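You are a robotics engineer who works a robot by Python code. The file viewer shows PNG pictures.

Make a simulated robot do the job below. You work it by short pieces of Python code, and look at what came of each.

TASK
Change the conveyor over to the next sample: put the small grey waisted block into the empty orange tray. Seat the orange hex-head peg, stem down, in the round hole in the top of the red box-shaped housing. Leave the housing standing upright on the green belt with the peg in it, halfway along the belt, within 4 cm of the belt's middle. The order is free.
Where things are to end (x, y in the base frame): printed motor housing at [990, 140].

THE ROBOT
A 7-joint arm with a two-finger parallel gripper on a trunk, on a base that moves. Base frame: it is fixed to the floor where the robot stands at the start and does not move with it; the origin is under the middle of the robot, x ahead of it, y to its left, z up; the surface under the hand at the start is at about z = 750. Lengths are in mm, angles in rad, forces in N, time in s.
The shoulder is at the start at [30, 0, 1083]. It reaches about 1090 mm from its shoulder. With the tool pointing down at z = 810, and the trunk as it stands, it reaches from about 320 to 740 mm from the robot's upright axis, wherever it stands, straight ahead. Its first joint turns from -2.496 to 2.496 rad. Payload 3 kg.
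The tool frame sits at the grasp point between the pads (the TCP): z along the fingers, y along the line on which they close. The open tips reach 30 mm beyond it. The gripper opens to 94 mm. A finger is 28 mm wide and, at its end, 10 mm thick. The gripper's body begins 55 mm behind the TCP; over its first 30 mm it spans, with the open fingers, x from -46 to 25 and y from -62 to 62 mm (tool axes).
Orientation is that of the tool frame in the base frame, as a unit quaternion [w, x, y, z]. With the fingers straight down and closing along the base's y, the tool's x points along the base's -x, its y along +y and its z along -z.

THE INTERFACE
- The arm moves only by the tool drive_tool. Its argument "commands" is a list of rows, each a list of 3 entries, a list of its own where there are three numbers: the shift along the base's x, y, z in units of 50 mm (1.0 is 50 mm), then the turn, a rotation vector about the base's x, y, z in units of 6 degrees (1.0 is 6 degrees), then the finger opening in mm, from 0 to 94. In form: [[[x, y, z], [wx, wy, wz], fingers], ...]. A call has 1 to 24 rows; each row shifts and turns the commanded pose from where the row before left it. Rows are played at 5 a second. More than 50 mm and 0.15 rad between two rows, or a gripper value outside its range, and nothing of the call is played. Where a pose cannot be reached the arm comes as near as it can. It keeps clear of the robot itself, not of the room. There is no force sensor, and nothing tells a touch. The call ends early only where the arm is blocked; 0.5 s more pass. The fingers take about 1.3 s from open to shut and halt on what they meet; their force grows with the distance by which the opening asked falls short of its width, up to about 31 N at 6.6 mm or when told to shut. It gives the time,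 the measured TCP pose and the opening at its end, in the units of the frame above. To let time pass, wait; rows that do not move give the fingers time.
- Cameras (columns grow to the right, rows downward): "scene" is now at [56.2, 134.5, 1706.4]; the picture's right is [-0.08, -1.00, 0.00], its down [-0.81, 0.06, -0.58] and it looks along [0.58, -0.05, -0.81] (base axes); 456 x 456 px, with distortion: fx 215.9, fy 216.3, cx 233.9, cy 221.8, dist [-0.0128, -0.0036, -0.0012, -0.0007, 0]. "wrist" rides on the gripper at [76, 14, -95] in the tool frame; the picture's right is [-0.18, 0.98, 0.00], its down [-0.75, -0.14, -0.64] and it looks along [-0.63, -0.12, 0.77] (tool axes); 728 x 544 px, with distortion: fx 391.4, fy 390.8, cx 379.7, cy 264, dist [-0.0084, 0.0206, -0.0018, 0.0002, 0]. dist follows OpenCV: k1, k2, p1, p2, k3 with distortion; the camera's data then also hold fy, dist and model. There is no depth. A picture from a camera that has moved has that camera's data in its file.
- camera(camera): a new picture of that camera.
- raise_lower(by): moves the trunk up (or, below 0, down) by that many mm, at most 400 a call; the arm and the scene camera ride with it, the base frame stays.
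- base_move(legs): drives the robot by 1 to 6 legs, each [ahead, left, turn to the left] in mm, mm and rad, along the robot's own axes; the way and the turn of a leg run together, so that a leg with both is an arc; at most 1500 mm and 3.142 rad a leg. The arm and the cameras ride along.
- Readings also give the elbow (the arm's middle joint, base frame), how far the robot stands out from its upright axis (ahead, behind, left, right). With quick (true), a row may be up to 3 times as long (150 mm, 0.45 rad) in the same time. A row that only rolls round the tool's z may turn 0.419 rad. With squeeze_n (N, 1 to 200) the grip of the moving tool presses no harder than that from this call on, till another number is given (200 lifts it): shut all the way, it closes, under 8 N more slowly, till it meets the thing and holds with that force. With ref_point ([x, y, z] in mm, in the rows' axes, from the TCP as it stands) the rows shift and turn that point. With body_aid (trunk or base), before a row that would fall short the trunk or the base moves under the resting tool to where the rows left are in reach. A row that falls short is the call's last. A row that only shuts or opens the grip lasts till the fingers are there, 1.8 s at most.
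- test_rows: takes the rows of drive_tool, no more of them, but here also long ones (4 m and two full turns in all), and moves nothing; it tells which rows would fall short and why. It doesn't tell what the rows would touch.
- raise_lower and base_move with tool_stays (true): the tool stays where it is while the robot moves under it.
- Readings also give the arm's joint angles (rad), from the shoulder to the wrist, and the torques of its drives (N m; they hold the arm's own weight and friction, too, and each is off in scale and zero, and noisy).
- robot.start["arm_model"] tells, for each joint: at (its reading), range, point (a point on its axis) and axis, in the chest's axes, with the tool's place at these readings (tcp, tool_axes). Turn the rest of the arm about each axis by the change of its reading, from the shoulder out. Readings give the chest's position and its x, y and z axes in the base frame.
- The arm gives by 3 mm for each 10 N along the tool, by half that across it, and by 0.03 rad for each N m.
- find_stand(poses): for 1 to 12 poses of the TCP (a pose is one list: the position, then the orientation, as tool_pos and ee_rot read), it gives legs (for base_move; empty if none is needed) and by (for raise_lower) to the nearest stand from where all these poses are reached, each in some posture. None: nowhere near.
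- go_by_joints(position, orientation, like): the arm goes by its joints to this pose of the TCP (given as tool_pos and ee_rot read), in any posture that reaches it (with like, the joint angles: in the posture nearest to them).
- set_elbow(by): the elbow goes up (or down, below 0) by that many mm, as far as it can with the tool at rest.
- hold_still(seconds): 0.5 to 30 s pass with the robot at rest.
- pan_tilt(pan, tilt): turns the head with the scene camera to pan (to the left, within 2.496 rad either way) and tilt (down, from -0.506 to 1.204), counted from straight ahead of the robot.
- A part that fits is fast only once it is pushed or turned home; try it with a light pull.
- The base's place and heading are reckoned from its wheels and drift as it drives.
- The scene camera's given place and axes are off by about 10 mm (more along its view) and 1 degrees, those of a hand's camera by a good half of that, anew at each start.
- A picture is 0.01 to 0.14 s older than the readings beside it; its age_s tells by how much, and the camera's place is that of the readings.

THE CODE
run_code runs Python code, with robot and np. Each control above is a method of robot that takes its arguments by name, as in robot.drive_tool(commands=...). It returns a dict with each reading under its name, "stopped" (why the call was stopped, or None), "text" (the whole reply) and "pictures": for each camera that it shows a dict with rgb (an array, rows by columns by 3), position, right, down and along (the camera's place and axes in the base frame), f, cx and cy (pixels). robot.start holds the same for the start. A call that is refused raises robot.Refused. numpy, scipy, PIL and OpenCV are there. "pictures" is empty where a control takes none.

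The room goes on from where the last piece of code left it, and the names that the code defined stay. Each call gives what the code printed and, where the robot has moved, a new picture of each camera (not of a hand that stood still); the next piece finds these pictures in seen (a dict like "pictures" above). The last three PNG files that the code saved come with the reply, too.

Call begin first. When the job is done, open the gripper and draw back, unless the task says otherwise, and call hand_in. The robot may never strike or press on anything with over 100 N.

Request:
begin()

```text
The code runs in /workdir/runs/start0.
t: 0.0
tool_pos: [623.7, 3.2, 1026.4]
ee_rot: [-0.001, 0.0, 1.0, 0.0]
opening: 94.0
joint angles: [0.04, 0.307, -0.04, 0.311, 0.059, 0.323, -0.009]
joint torques: [0.28, -18.79, -0.82, -3.2, 0.18, -0.1, -0.03]
elbow: [451.5, 4.0, 1417.6]
trunk travel left (down, up): [-175.0, 215.0]
robot x, y, heading: [-1.0, -1.0, -0.0]
stands out: [676.0, 298.0, 265.0, 256.0]
chest position: [3.2, 1.5, 1167.1]
chest axes: [[1.0, 0.0, -0.0029], [0.0, 1.0, -0.0006], [0.0029, 0.0006, 1.0]]
head pan, tilt: [-0.079, 0.949]
at 0 s; pictures: scene, wrist
```

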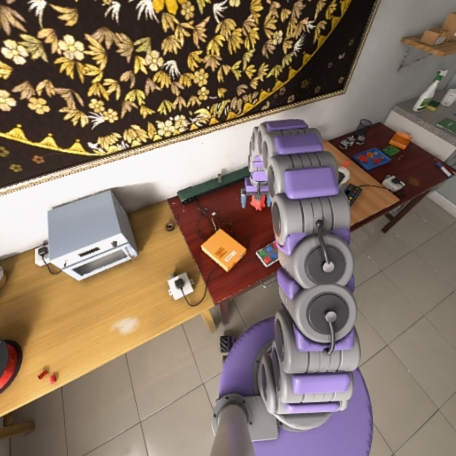

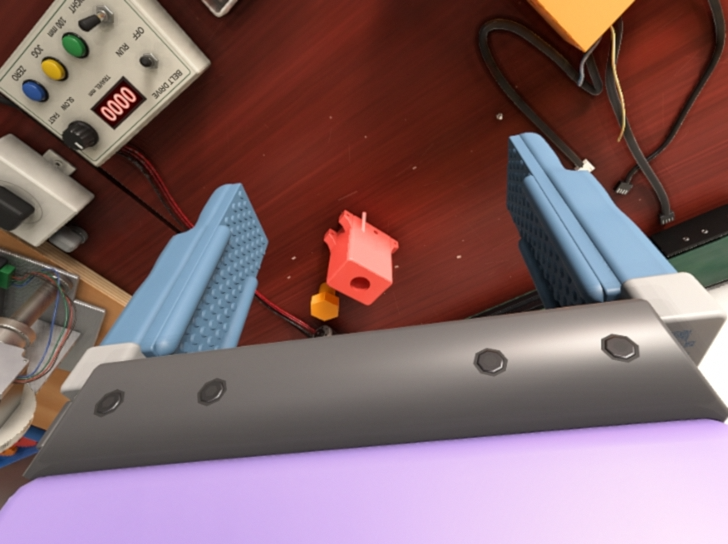

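```python
from PIL import Image
import cv2, json
s=robot.start
print({k:(v if k not in('pictures',) else None) for k,v in s.items()})
for k,p in s['pictures'].items():
    print(k,{a:b for a,b in p.items() if a!='rgb'})
Image.fromarray(s['pictures']['scene']['rgb']).resize((1368,1368),Image.LANCZOS).save('a.png')
```

```text
{'stopped': None, 'text': 't: 0.0\ntool_pos: [623.7, 3.2, 1026.4]\nee_rot: [-0.001, 0.0, 1.0, 0.0]\nopening: 94.0\njoint angles: [0.04, 0.307, -0.04, 0.311, 0.059, 0.323, -0.009]\njoint torques: [0.28, -18.79, -0.82, -3.2, 0.18, -0.1, -0.03]\nelbow: [451.5, 4.0, 1417.6]\ntrunk travel left (down, up): [-175.0, 215.0]\nrobot x, y, heading: [-1.0, -1.0, -0.0]\nstands out: [676.0, 298.0, 265.0, 256.0]\nchest position: [3.2, 1.5, 1167.1]\nchest axes: [[1.0, 0.0, -0.0029], [0.0, 1.0, -0.0006], [0.0029, 0.0006, 1.0]]\nhead pan, tilt: [-0.079, 0.949]', 't': 0.0, 'tool_pos': [623.7, 3.2, 1026.4], 'ee_rot': [-0.001, 0.0, 1.0, 0.0], 'opening': 94.0, 'joint angles': [0.04, 0.307, -0.04, 0.311, 0.059, 0.323, -0.009], 'joint torques': [0.28, -18.79, -0.82, -3.2, 0.18, -0.1, -0.03], 'elbow': [451.5, 4.0, 1417.6], 'trunk travel left (down, up)': [-175.0, 215.0], 'robot x, y, heading': [-1.0, -1.0, -0.0], 'stands out': [676.0, 298.0, 265.0, 256.0], 'chest position': [3.2, 1.5, 1167.1], 'chest axes': [[1.0, 0.0, -0.0029], [0.0, 1.0, -0.0006], [0.0029, 0.0006, 1.0]], 'head pan, tilt': [-0.079, 0.949], 'pictures': None, 'arm_model': {'at': [0.04084, 0.30788, -0.04032, 0.31119, 0.05899, 0.32358, -0.0096], 'range': [[-2.46091, 2.46091], [-0.41888, 0.64577], [-0.62832, 0.62832], [-0.29671, 0.64577], [-2.86234, 2.86234], [-0.68068, 0.68068], [-3.00197, 3.00197]], 'point': [[26.9, -0.6, -84.0], [86.3, -3.2, 121.8], [194.8, -4.9, 204.2], [446.9, 3.3, 250.5], [503.4, 2.7, 212.2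], [617.1, 1.7, 59.3], [617.4, 1.8, -0.7]], 'axis': [[0.0029, 0.0006, -1.0], [0.1224, 2.9975, 0.0021], [1.2093, -0.0483, -1.5922], [-0.0941, 3.9943, -0.1926], [0.8277, -0.0076, -0.5611], [0.0287, 2.9999, 0.0019], [0.0045, 0.0006, -1.0]], 'slides': [False, False, False, False, False, False, False], 'tcp': [618.0, 1.9, -135.7], 'tool_axes': [[-1.0, 0.0, -0.0045], [0.0, 1.0, 0.0006], [0.0045, 0.0006, -1.0]]}}
scene {'position': array([  56.2,  134.5, 1706.4]), 'right': array([-7.930e-02, -9.969e-01,  8.000e-04]), 'down': array([-0.8118,  0.0641, -0.5804]), 'along': array([ 0.5785, -0.0467, -0.8144]), 'f': 215.9, 'cx': 233.9, 'cy': 221.8, 'fy': 216.3, 'dist': array([-0.0128, -0.0036, -0.0012, -0.0007,  0.    ]), 'model': 'radial', 'age_s': 0.017}
wrist {'position': array([ 548. ,   17. , 1122.5]), 'right': array([ 1.849e-01,  9.828e-01, -7.000e-04]), 'down': array([ 0.7548, -0.1415,  0.6405]), 'along': array([ 0.6294, -0.119 , -0.7679]), 'f': 391.4, 'cx': 379.7, 'cy': 264.0, 'fy': 390.8, 'dist': array([-0.0084,  0.0206, -0.0018,  0.0002,  0.    ]), 'model': 'radial', 'age_s': 0.029}
at 0 s; pictures: a.png
```

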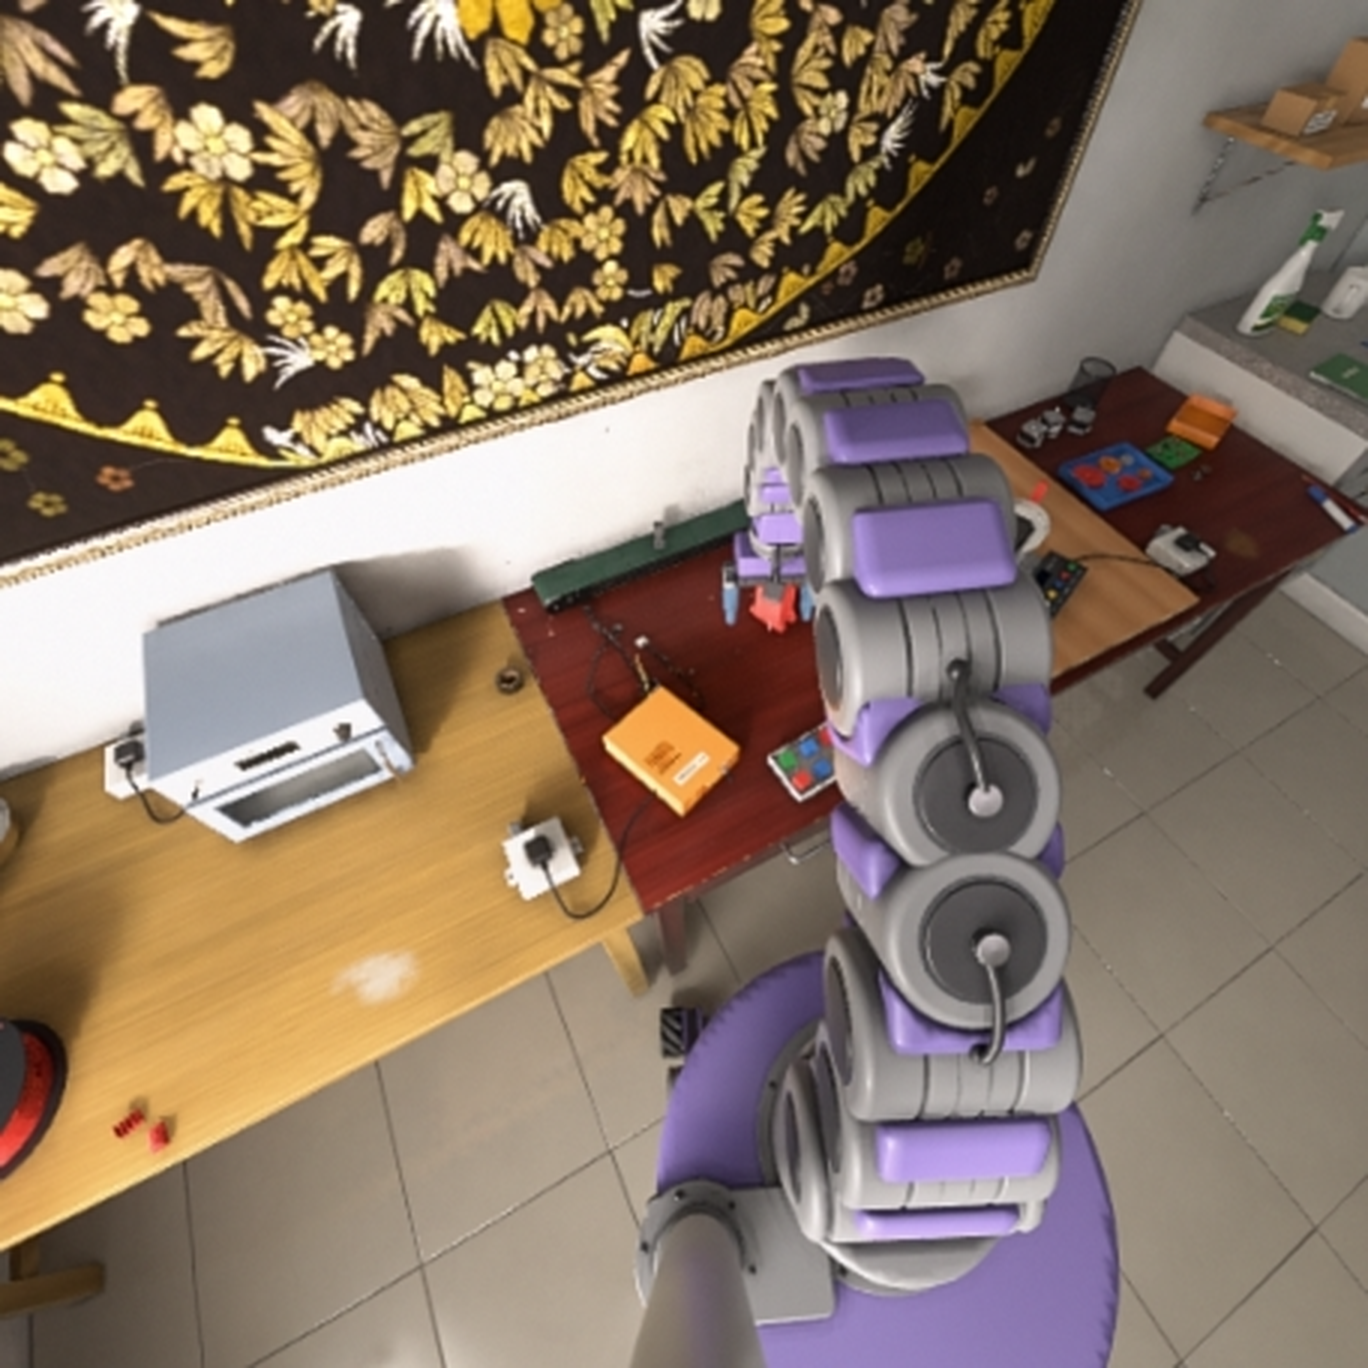

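```python
from scipy.spatial.transform import Rotation as Rot
def Kof(p): return np.array([[p['f'],0,p['cx']],[0,p.get('fy',p['f']),p['cy']],[0,0,1.]])
def Rof(p): return np.array([p['right'],p['down'],p['along']],float).T
def ray(p,u,v):
    x=cv2.undistortPoints(np.array([[[u,v]]],float),Kof(p),np.array(p['dist'],float))[0,0]
    d=Rof(p)@np.array([x[0],x[1],1.]); return np.array(p['position'],float),d/np.linalg.norm(d)
def bp(p,u,v,z):
    o,d=ray(p,u,v); return o+d*(z-o[2])/d[2]
def proj(p,X):
    X=np.atleast_2d(np.array(X,float)); c=(X-p['position'])@Rof(p)
    return cv2.projectPoints(c,np.zeros(3),np.zeros(3),Kof(p),np.array(p['dist'],float))[0][:,0]
def tri(obs):
    A=np.zeros((3,3));b=np.zeros(3)
    for p,u,v in obs:
        o,d=ray(p,u,v);M=np.eye(3)-np.outer(d,d);A+=M;b+=M@o
    X=np.linalg.solve(A,b)
    return X,[np.round(proj(p,X)[0]-[u,v],1) for p,u,v in obs]
def crop(p,box,sc,name):
    im=Image.fromarray(p['rgb']).crop(box); im.resize((im.width*sc,im.height*sc),Image.LANCZOS).save(name)
np.set_printoptions(suppress=True,precision=2)
S0=s['pictures']['scene'];W0=s['pictures']['wrist']
for n,(u,v) in dict(block=(660,545),beltL=(540,590),tray=(1203,425),tableFL=(645,912),tableBL=(503,598),tableBR=(1140,368),tableFR=(1365,520),housing=(775,615),obox=(670,750),ctrl=(805,765),blue=(1115,475)).items():
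    print(n,bp(S0,u/3,v/3,750))
print(bp(W0,360,245,750),bp(W0,324,295,750))
crop(S0,(300,90,456,240),7,'a.png'); crop(S0,(150,130,300,280),7,'b.png')
```

```text
block [1049.67  142.03  750.  ]
beltL [942.71 383.81 750.  ]
tray [ 1370.48 -1231.23   750.  ]
tableFL [310.98 194.66 750.  ]
tableBL [927.31 454.76 750.  ]
tableBR [ 1633.02 -1194.99   750.  ]
tableFR [ 1010.42 -1414.77   750.  ]
housing [842.68 -70.07 750.  ]
obox [568.13 145.74 750.  ]
ctrl [523.05 -73.05 750.  ]
blue [1197.66 -917.52  750.  ]
[819.99 -58.33 750.  ] [ 892.48 -123.38  750.  ]
at 0 s; pictures: a.png, b.png
```

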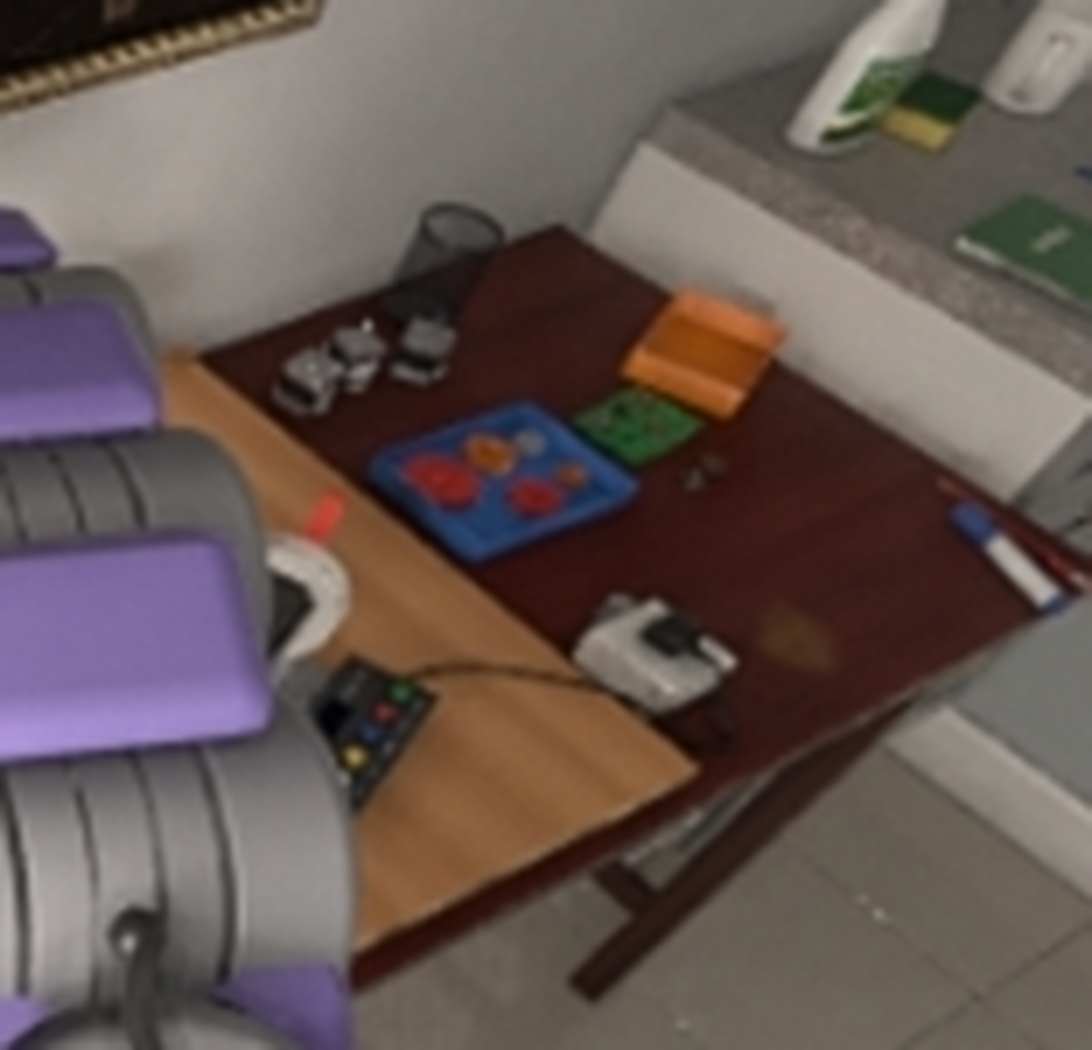

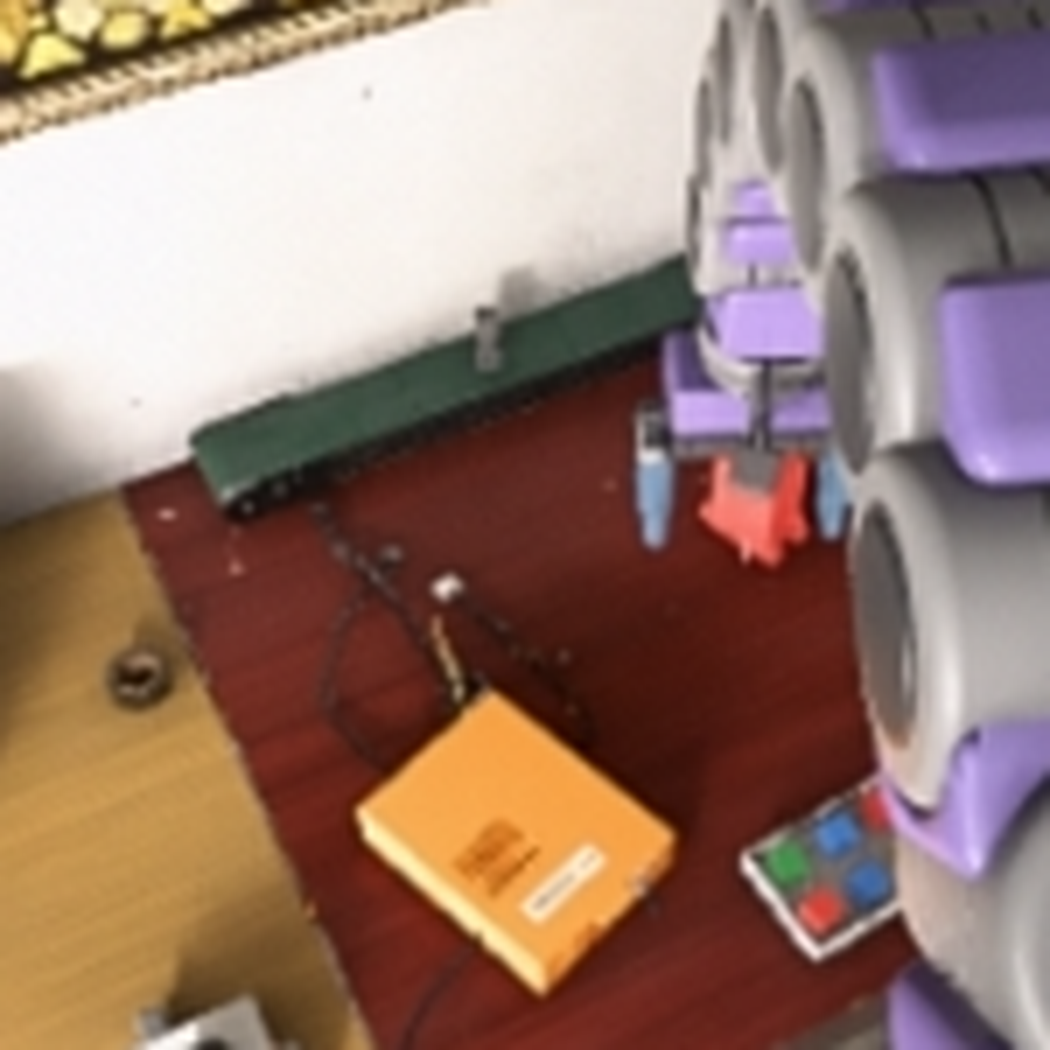

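```python
pics={}
ims=[]
for i,(pan,tilt) in enumerate([(-0.8,0.8),(-1.6,0.9),(0.8,0.9),(-2.4,0.9)]):
    r=robot.pan_tilt(pan=pan,tilt=tilt)
    p=robot.camera(camera='scene')['pictures']['scene']; pics['h%d'%i]=p
    ims.append(np.array(Image.fromarray(p['rgb']).resize((912,912),Image.LANCZOS)))
Image.fromarray(np.hstack(ims[:2])).save('a.png');Image.fromarray(np.hstack(ims[2:])).save('b.png')
r=robot.pan_tilt(pan=-0.079,tilt=0.949)
print(r['text'])
```

```text
t: 11.3
tool_pos: [623.5, 3.5, 1026.2]
ee_rot: [-0.001, 0.0, 1.0, -0.001]
opening: 94.0
joint angles: [0.04, 0.309, -0.04, 0.311, 0.059, 0.325, -0.009]
joint torques: [0.83, -18.89, -0.78, -3.32, 0.18, -0.08, -0.1]
elbow: [452.5, 4.9, 1415.3]
trunk travel left (down, up): [-175.0, 215.0]
robot x, y, heading: [-1.0, -1.0, -0.0]
stands out: [676.0, 298.0, 265.0, 256.0]
chest position: [3.2, 1.5, 1167.1]
chest axes: [[1.0, 0.0, -0.0029], [0.0, 1.0, -0.0006], [0.0029, 0.0006, 1.0]]
head pan, tilt: [-0.08, 0.949]
at 11 s; pictures: scene, wrist, a.png, b.png
```

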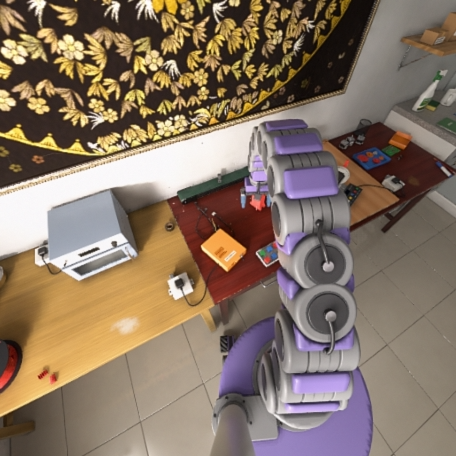

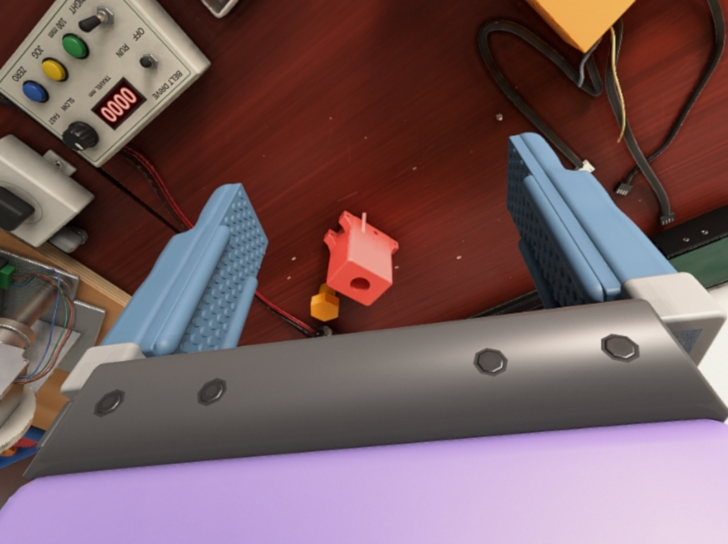

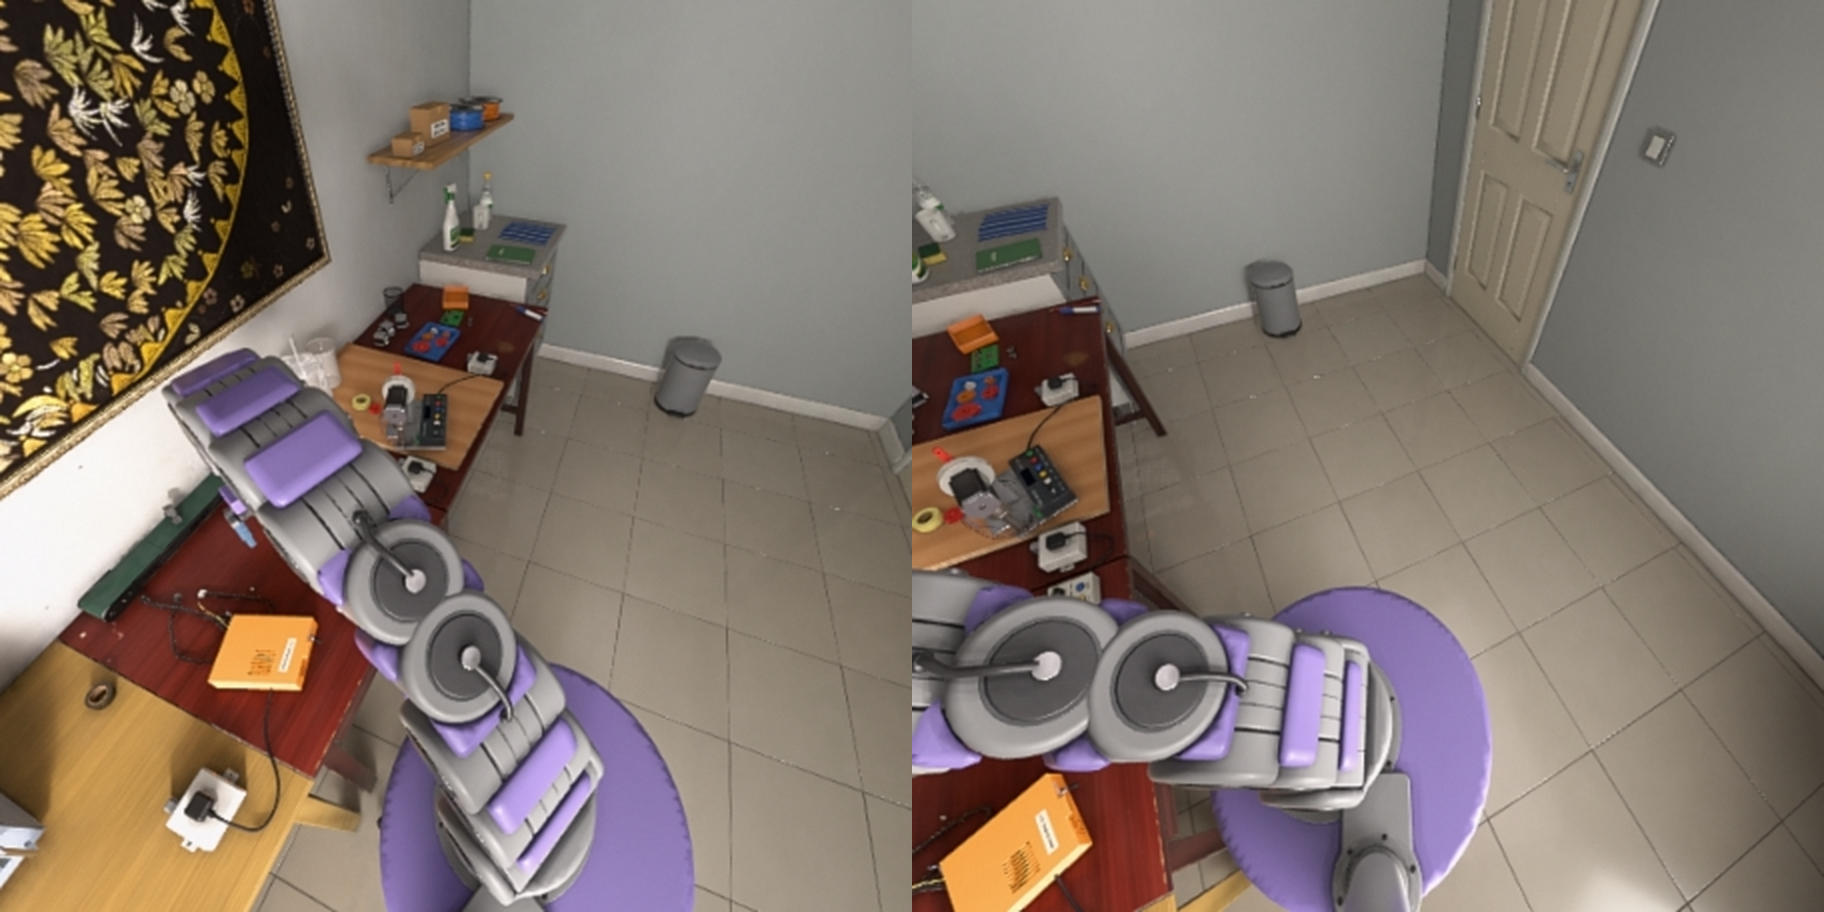

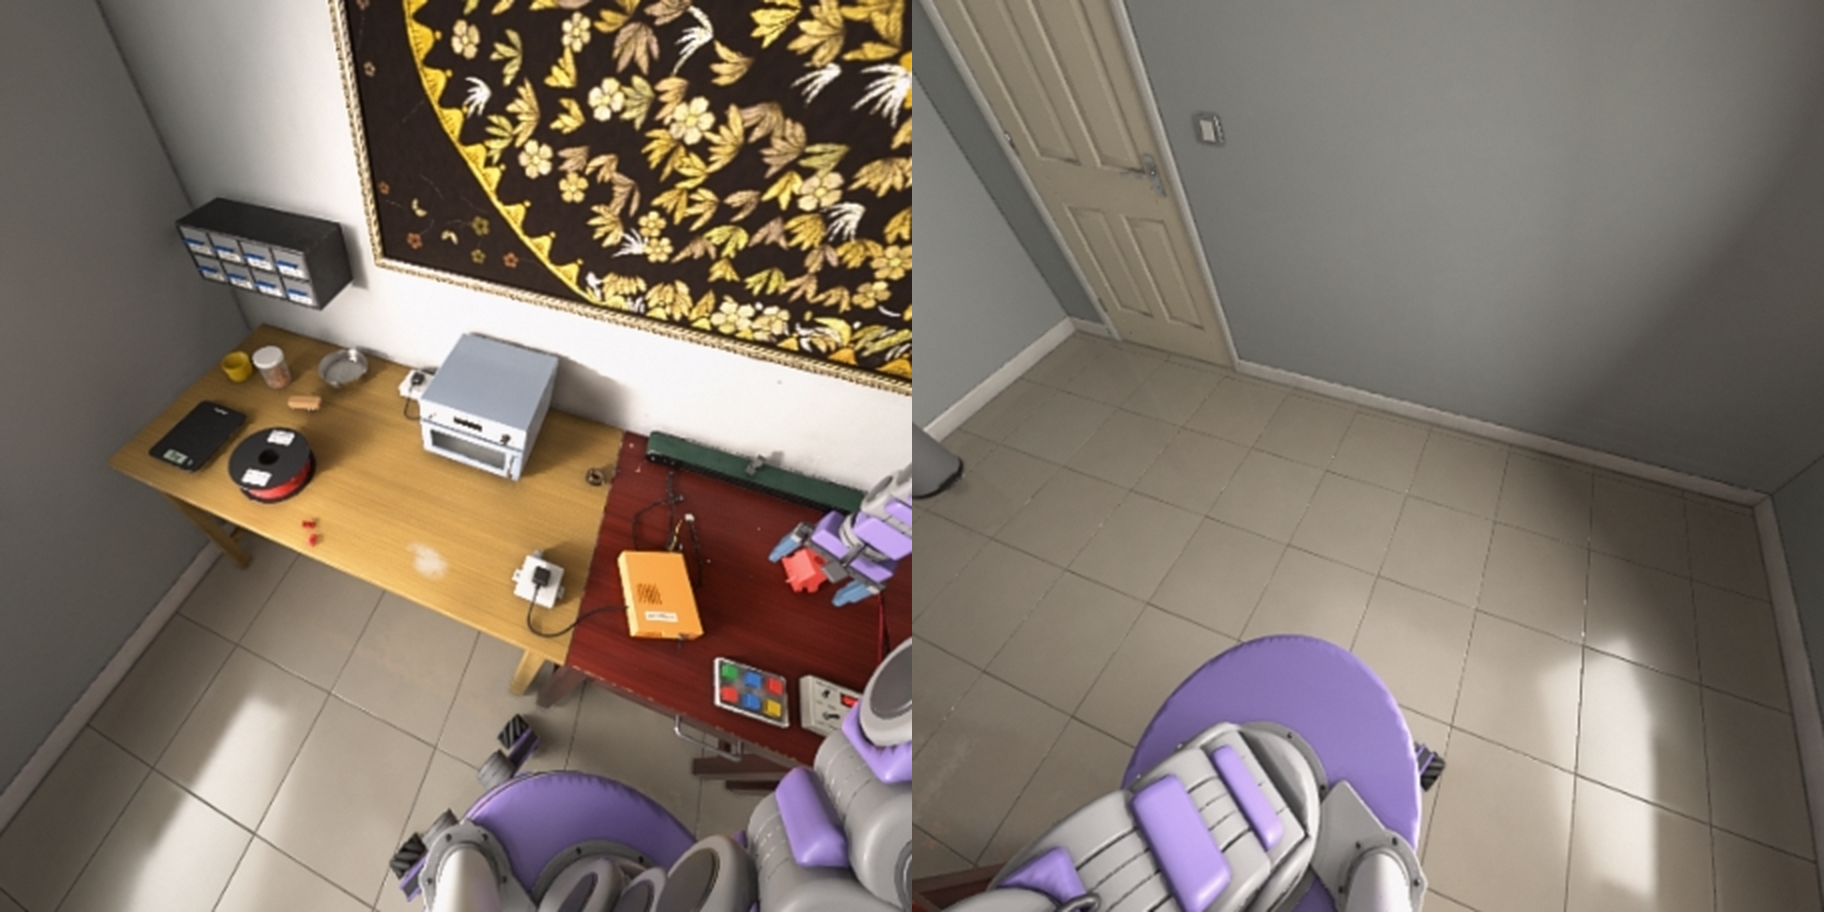

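```python
def q2R(q): return Rot.from_quat([q[1],q[2],q[3],q[0]])
def R2q(R):
    x,y,z,w=R.as_quat(); return [float(w),float(x),float(y),float(z)]
RD=Rot.from_matrix(np.diag([-1.,1,-1]))
def ori(yaw=0,tilt=0,tiltdir=None):
    # tool down, yawed by yaw deg; then leaned so fingers point outward along tiltdir (deg) by tilt deg
    if tiltdir is None: tiltdir=yaw
    a=np.radians(tiltdir); ax=np.array([np.sin(a),-np.cos(a),0])
    return Rot.from_rotvec(ax*np.radians(tilt))*Rot.from_euler('z',yaw,degrees=True)*RD
ST={'r':r}
def upd(r): ST['r']=r; return r
def cur(): 
    r=ST['r']; return np.array(r['tool_pos'],float),q2R(r['ee_rot'])
def mkrows(p0,R0,p1,R1,op,step=35,astep=0.1):
    d=np.array(p1,float)-p0; rv=(R1*R0.inv()).as_rotvec()
    n=int(max(1,np.ceil(np.linalg.norm(d)/step),np.ceil(np.linalg.norm(rv)/astep)))
    return [[(d/n/50).tolist(),(np.degrees(rv)/n/6).tolist(),float(op)] for _ in range(n)]
def show(r):
    print('t',r['t'],'pos',r['tool_pos'],'q',r['ee_rot'],'open',r['opening'],'stopped',r['stopped']);print('  j',r['joint angles'],'tq',r['joint torques'],'base',r['robot x, y, heading'],'trunk',r['trunk travel left (down, up)'])
for tilt in (0,15,30,45):
    for P in ([990,140,830],[820,-58,800]):
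        try:
            x=robot.find_stand(poses=[P+R2q(ori(23,tilt))]); print(tilt,P,x['text'])
        except Exception as e: print(tilt,P,e)
```

```text
0 [990, 140, 830] legs: [[375.0, -225.0, 0.0], [0.0, 0.0, -0.262]]
by: 0.0
0 [820, -58, 800] legs: [[75.0, -75.0, 0.0]]
by: -100.0
15 [990, 140, 830] legs: [[300.0, -225.0, 0.0]]
by: 0.0
15 [820, -58, 800] legs: [[75.0, -75.0, 0.0]]
by: 0.0
30 [990, 140, 830] legs: [[225.0, -150.0, 0.0]]
by: 0.0
30 [820, -58, 800] legs: []
by: 0.0
45 [990, 140, 830] legs: [[225.0, -150.0, 0.0]]
by: 0.0
45 [820, -58, 800] legs: []
by: 0.0
at 11 s; pictures: scene, wrist
```

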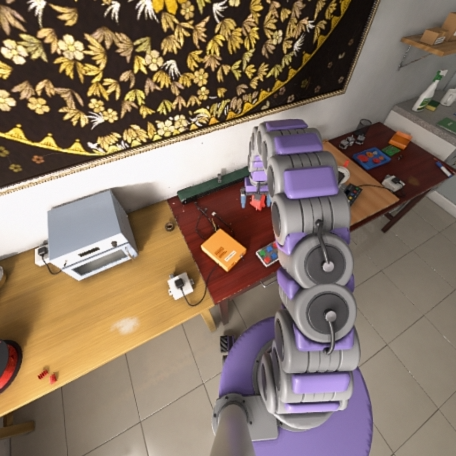

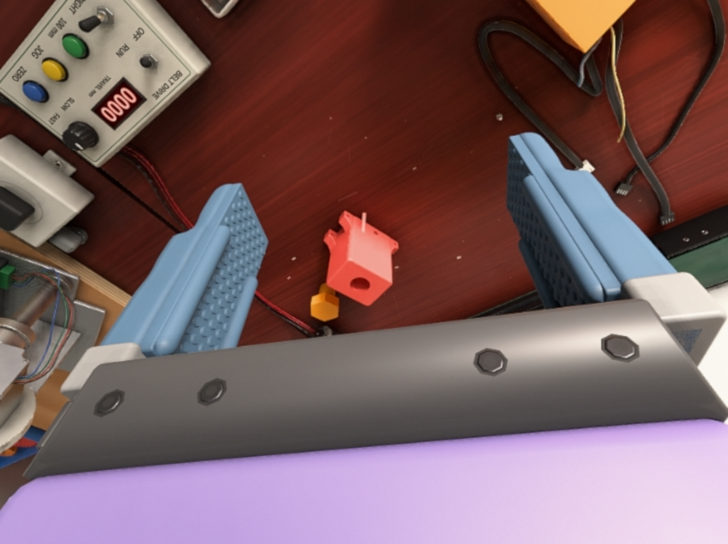

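```python
h=pics
edge=[(S0,[(850/3,945/3),(760/3,980/3),(700/3,1040/3),(665/3,1130/3),(1080/3,1110/3),(1118/3,1250/3),(1108/3,1360/3)]),
 (h['h1'],[((1350-912)/2,588/2),((1450-912)/2,640/2),((1491-912)/2,740/2),((1470-912)/2,840/2),((1215-912)/2,810/2)]),
 (h['h3'],[((1290-912)/2,635/2),((1130-912)/2,760/2),((1410-912)/2,730/2),((1200-912)/2,665/2)]),
 (h['h2'],[(560/2,771/2),(480/2,800/2),(690/2,835/2)])]
for z in (300,500,700,800,900,1000,1080):
    P=np.array([bp(p,u,v,z)[:2] for p,l in edge for u,v in l])
    A=np.c_[2*P,np.ones(len(P))];c=np.linalg.lstsq(A,(P**2).sum(1),rcond=None)[0];rr=np.sqrt(c[2]+c[0]**2+c[1]**2)
    print(z,c[:2],rr,np.std(np.linalg.norm(P-c[:2],axis=1)))
print('wheel',bp(h['h2'],515/2,730/2,60),bp(h['h2'],410/2,855/2,60),bp(h['h3'],(1430-912)/2,765/2,60))
print('legs',bp(h['h2'],520/2,690/2,0),bp(h['h2'],548/2,700/2,0),bp(h['h2'],700/2,768/2,0),bp(h['h2'],730/2,785/2,0),bp(h['h0'],520/2,433/2,0), bp(h['h1'],(1162-912)/2,433/2,0))
for k in h: print(k,h[k]['position'])
crop(h['h2'],(230,300,456,456),6,'a.png'); crop(h['h1'],(0,130,200,330),6,'b.png');crop(h['h0'],(140,130,300,290),7,'c.png')
```

```text
300 [   6.47 -166.86] 360.1573878372887 53.6074692799893
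500 [   6.4  -124.49] 310.93084604581065 39.62613850900764
700 [  6.19 -81.96] 262.2363843809507 25.719744513394826
800 [  5.97 -60.62] 238.1939938610792 18.835975527158272
900 [  5.61 -39.2 ] 214.4491622757707 12.077932373365954
1000 [  5.02 -17.68] 191.117082997521 5.7939686263626715
1080 [ 4.29 -0.34] 172.86663539154674 3.4108045919488608
wheel [231.05 190.34  60.  ] [-202.41  194.34   60.  ] [-228.39  169.17   60.  ]
legs [338.6  257.23   0.  ] [384.81 169.13   0.  ] [ 583.12 -296.15    0.  ] [ 610.01 -385.35    0.  ] [ 1048.19 -1393.7      0.  ] [ 1047.39 -1398.47     0.  ]
h0 [  38.6   75.5 1719.5]
h1 [ -27.7   56.1 1710.6]
h2 [  34.   201.9 1710.3]
h3 [ -87.7   83.6 1710.8]
at 11 s; pictures: a.png, b.png, c.png
```

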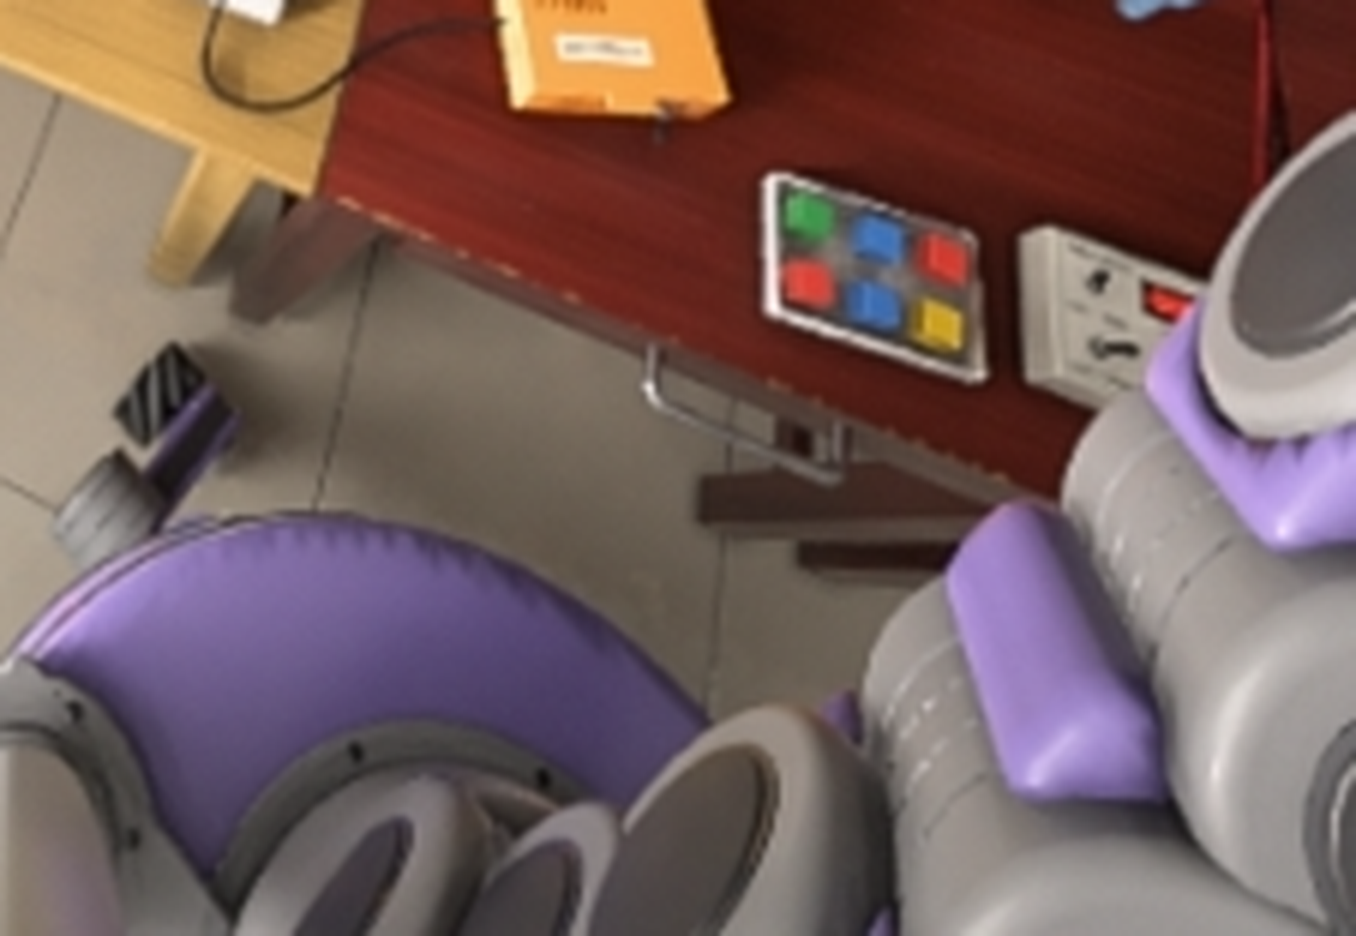

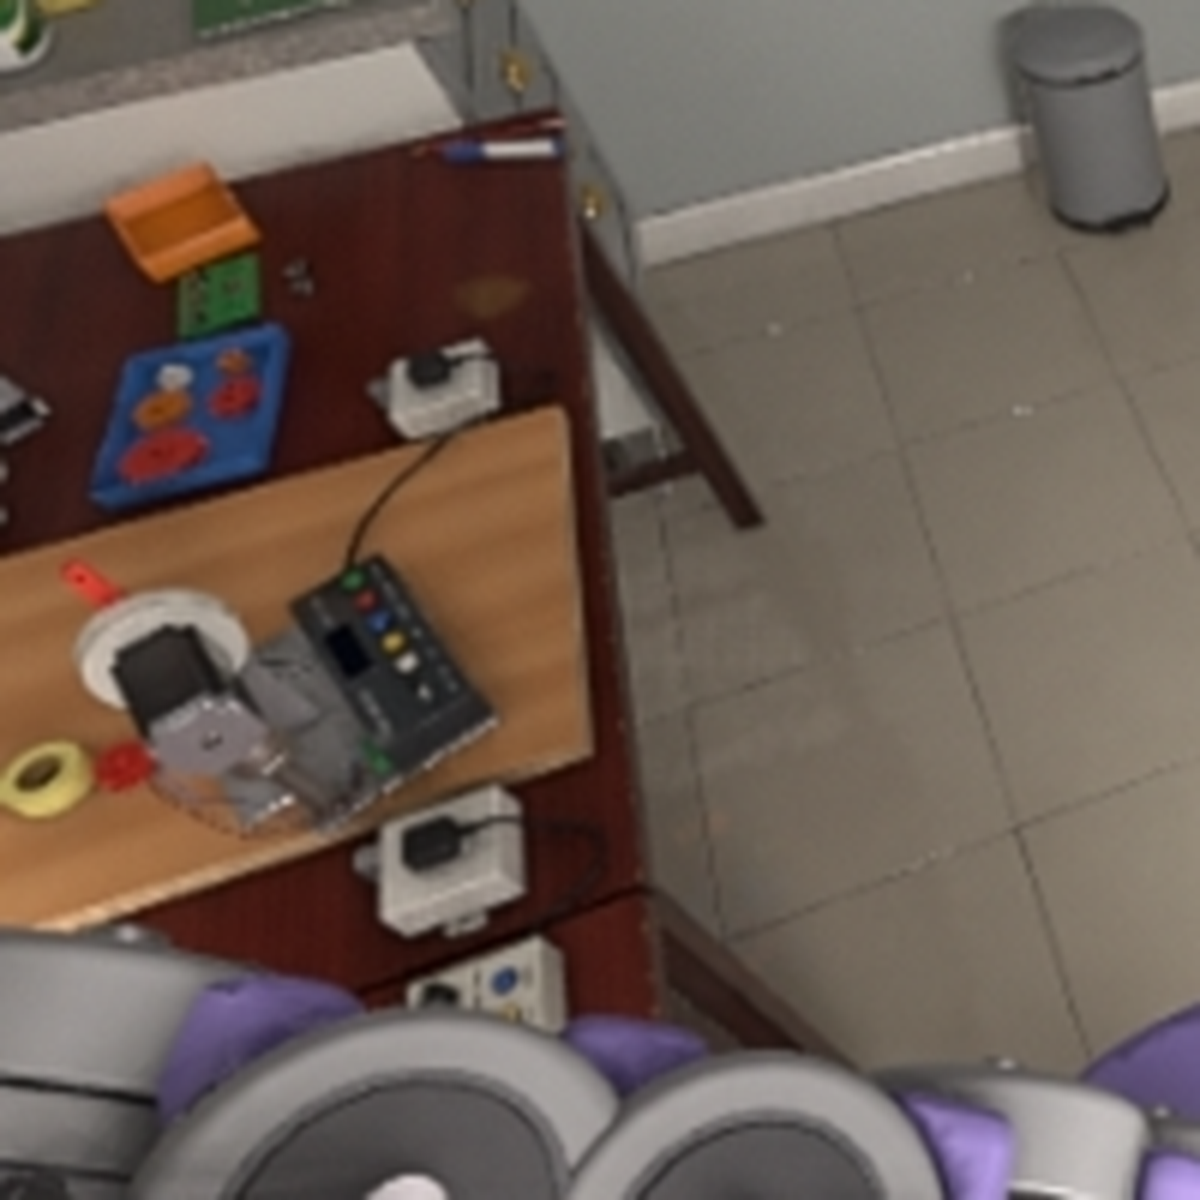

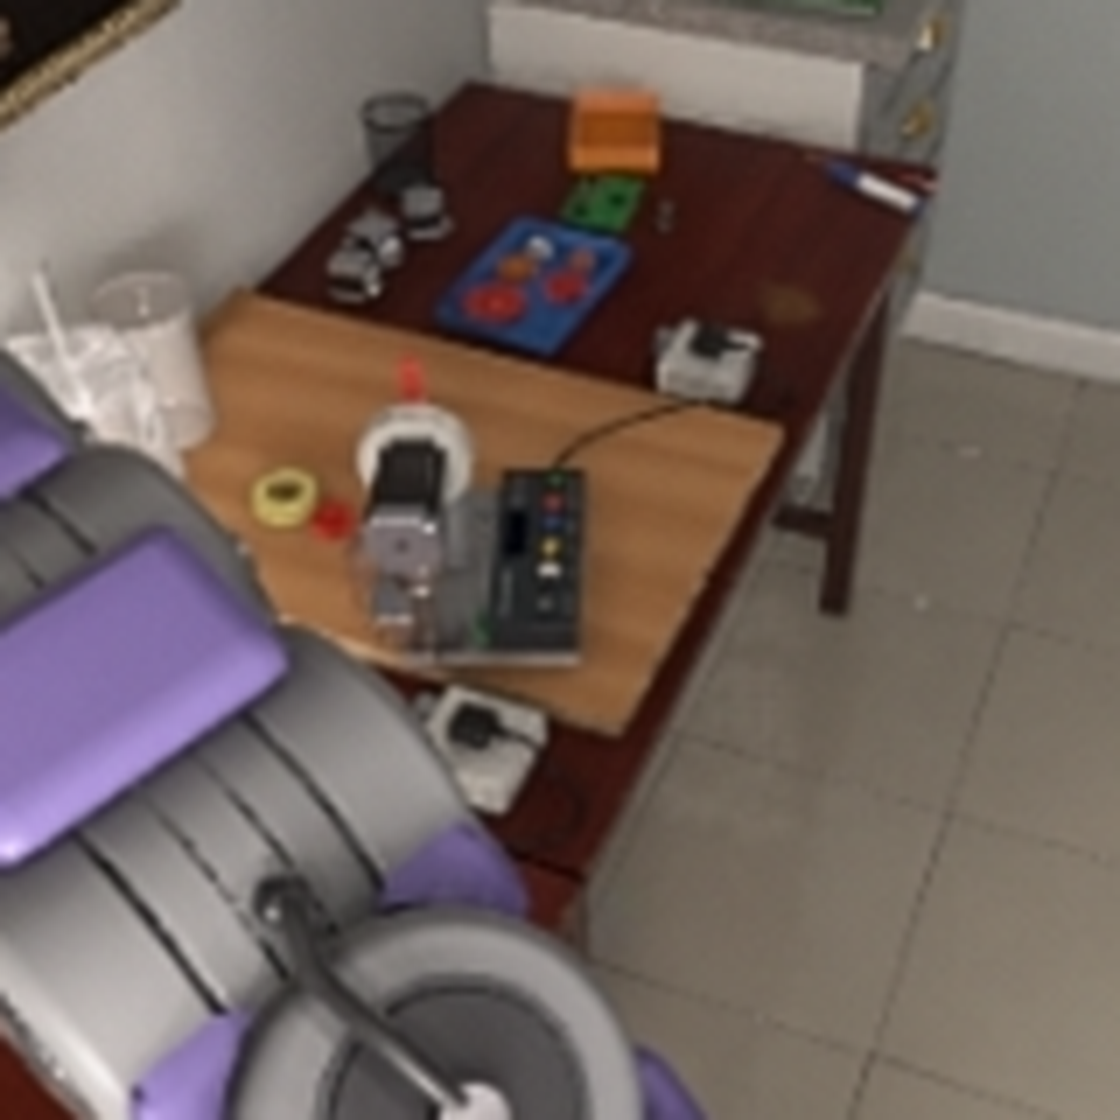

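```python
def row1(p0,R0,p1,R1,op=94):
    return [((np.array(p1,float)-p0)/50).tolist(),(np.degrees((R1*R0.inv()).as_rotvec())/6).tolist(),op]
p0,R0=cur()
for tilt in (20,35,50,65):
    rows=[row1(p0,R0,[700,0,830],ori(0,tilt))]+[[[0.4,0,0],[0,0,0],94]]*20
    x=robot.test_rows(commands=rows); print(tilt,x['text'])
print('handle',bp(h['h2'],230+648/6,300+390/6,700),bp(h['h2'],230+835/6,300+475/6,700))
print('edge',bp(h['h2'],230+315/6,300+195/6,750),bp(h['h2'],230+1040/6,300+495/6,750),bp(h['h1'],645/6,130+890/6,750),bp(h['h1'],560/6,130+110/6,750))
```

```text
20 would fall short: row 8, 9, 10, 11, 12, 13, 14, 15, 16, 17, 18, 19, 20, 21 (row 8: joint 2 at its end (1 is at the shoulder); short by 14.0 mm and 0.0 rad; no clear posture reaches the last pose from here; it does with the base 300.0 mm ahead and 0.0 to the left; with body_aid the robot looks for a place from which the rows are in reach)
35 would fall short: row 10, 11, 12, 13, 14, 15, 16, 17, 18, 19, 20, 21 (row 10: joint 2 at its end (1 is at the shoulder); short by 8.0 mm and 0.0 rad; no clear posture reaches the last pose from here; it does with the base 300.0 mm ahead and 0.0 to the left; with body_aid the robot looks for a place from which the rows are in reach)
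50 would fall short: row 12, 13, 14, 15, 16, 17, 18, 19, 20, 21 (row 12: joint 2 at its end (1 is at the shoulder); short by 23.0 mm and 0.0 rad; no clear posture reaches the last pose from here; it does with the base 200.0 mm ahead and 0.0 to the left and the trunk moved by -150.0; with body_aid the robot looks for a place from which the rows are in reach)
65 would fall short: row 12, 13, 14, 15, 16, 17, 18, 19, 20, 21 (row 12: joint 2 at its end (1 is at the shoulder); short by 17.0 mm and 0.0 rad; no clear posture reaches the last pose from here; it does with the base 200.0 mm ahead and 0.0 to the left; with body_aid the robot looks for a place from which the rows are in reach)
handle [380.97 -28.35 700.  ] [ 424.46 -137.23  700.  ]
edge [303.74 199.09 750.  ] [ 483.62 -214.31  750.  ] [ 552.5  -381.18  750.  ] [ 1020.76 -1463.43   750.  ]
at 11 s; pictures: scene, wrist
```

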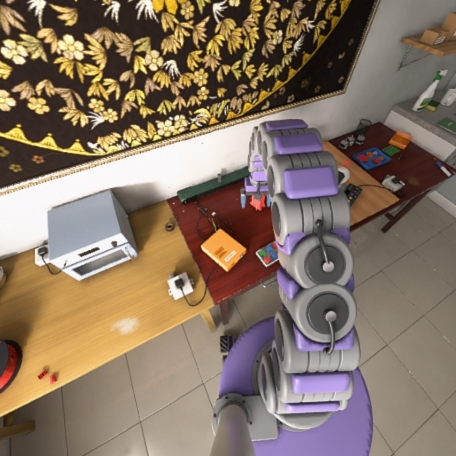

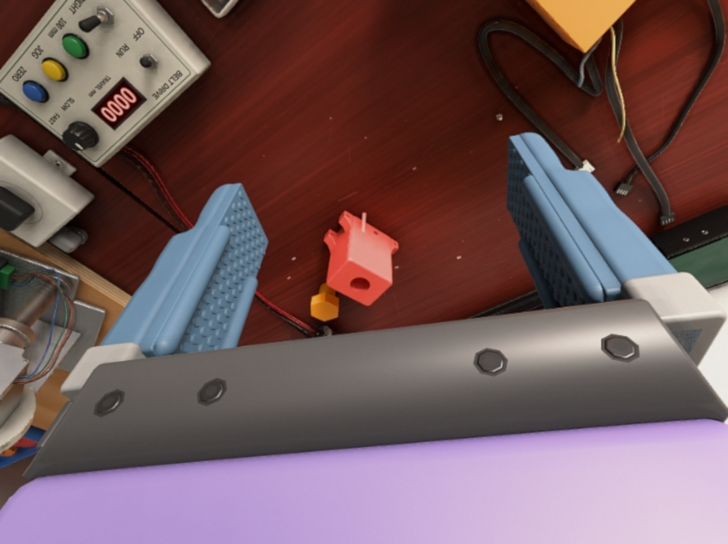

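```python
def go(p1,R1=None,op=None,step=35,astep=0.12,test=True,**kw):
    p0,R0=cur()
    if R1 is None: R1=R0
    if op is None: op=ST.get('op',94)
    ST['op']=op
    rows=mkrows(p0,R0,p1,R1,op,step,astep)
    while rows:
        if test:
            t=robot.test_rows(commands=rows[:24])
            if 'short' in t['text'] and 'no row' not in t['text'].lower() and 'none' not in t['text'].lower():
                print('TEST:',t['text']); return None
        r=upd(robot.drive_tool(commands=rows[:24],**kw)); rows=rows[24:]
        if r['stopped']: break
    show(r); return r
def wp(name):
    p=robot.camera(camera='wrist')['pictures']['wrist']; pics[name]=p; return p
def sp(name):
    p=robot.camera(camera='scene')['pictures']['scene']; pics[name]=p; return p
print(robot.test_rows(commands=[[[0,0,0],[0,0,1],94]])['text'])
go([620,0,1040],ori(160))
```

```text
every row is in reach
t 17.1 pos [619.6, -0.4, 1043.0] q [0.003, 0.985, -0.173, -0.002] open 94.0 stopped None
  j [-0.173, 0.297, 0.154, 0.305, -0.229, 0.34, -2.74] tq [0.71, -18.06, -3.22, -3.53, 0.12, -0.16, -0.04] base [-1.0, -1.0, -0.0] trunk [-175.0, 215.0]
at 17 s; pictures: scene, wrist
```

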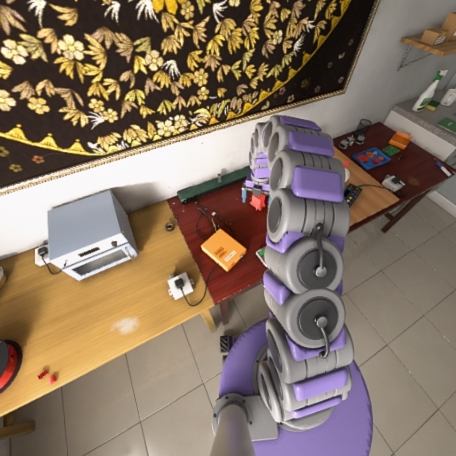

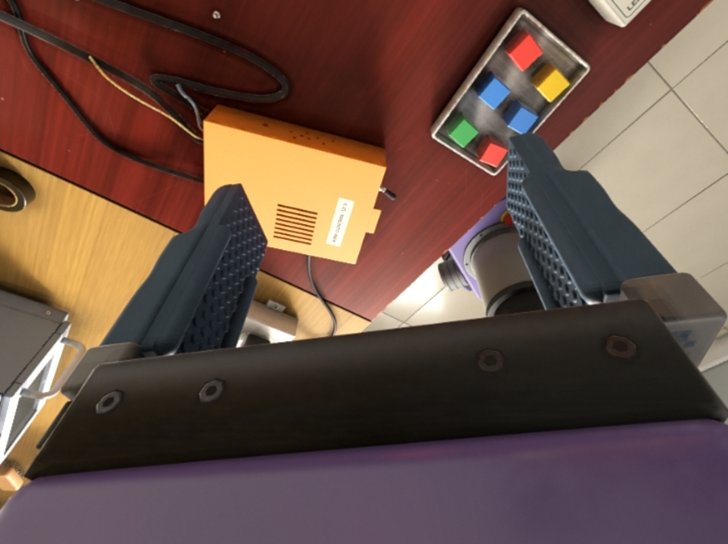

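```python
go([520,0,1000],ori(165,-30,0))
p=wp('body')
for z in (300,500,600,700,750,800,900,1000):
    print(z,proj(p,[[0,0,z],[0,100,z],[0,-100,z],[0,175,z]]).round().tolist())
```

```text
t 18.7 pos [520.9, -1.4, 1000.9] q [0.031, 0.958, -0.128, -0.255] open 94.0 stopped None
  j [-0.199, 0.356, 0.169, 0.264, -0.183, 0.506, -2.876] tq [0.21, -18.54, -3.46, -2.51, 0.22, 0.27, -0.04] base [-1.0, -1.0, -0.0] trunk [-175.0, 215.0]
300 [[403.0, 38.0], [362.0, 60.0], [447.0, 14.0], [332.0, 76.0]]
500 [[426.0, 108.0], [380.0, 130.0], [476.0, 85.0], [348.0, 145.0]]
600 [[440.0, 148.0], [391.0, 170.0], [492.0, 125.0], [357.0, 185.0]]
700 [[455.0, 193.0], [403.0, 213.0], [511.0, 171.0], [367.0, 228.0]]
750 [[463.0, 217.0], [410.0, 237.0], [521.0, 195.0], [372.0, 251.0]]
800 [[472.0, 243.0], [417.0, 262.0], [532.0, 221.0], [378.0, 276.0]]
900 [[491.0, 298.0], [431.0, 316.0], [556.0, 278.0], [390.0, 329.0]]
1000 [[512.0, 361.0], [448.0, 377.0], [582.0, 342.0], [404.0, 389.0]]
at 19 s; pictures: scene, wrist
```

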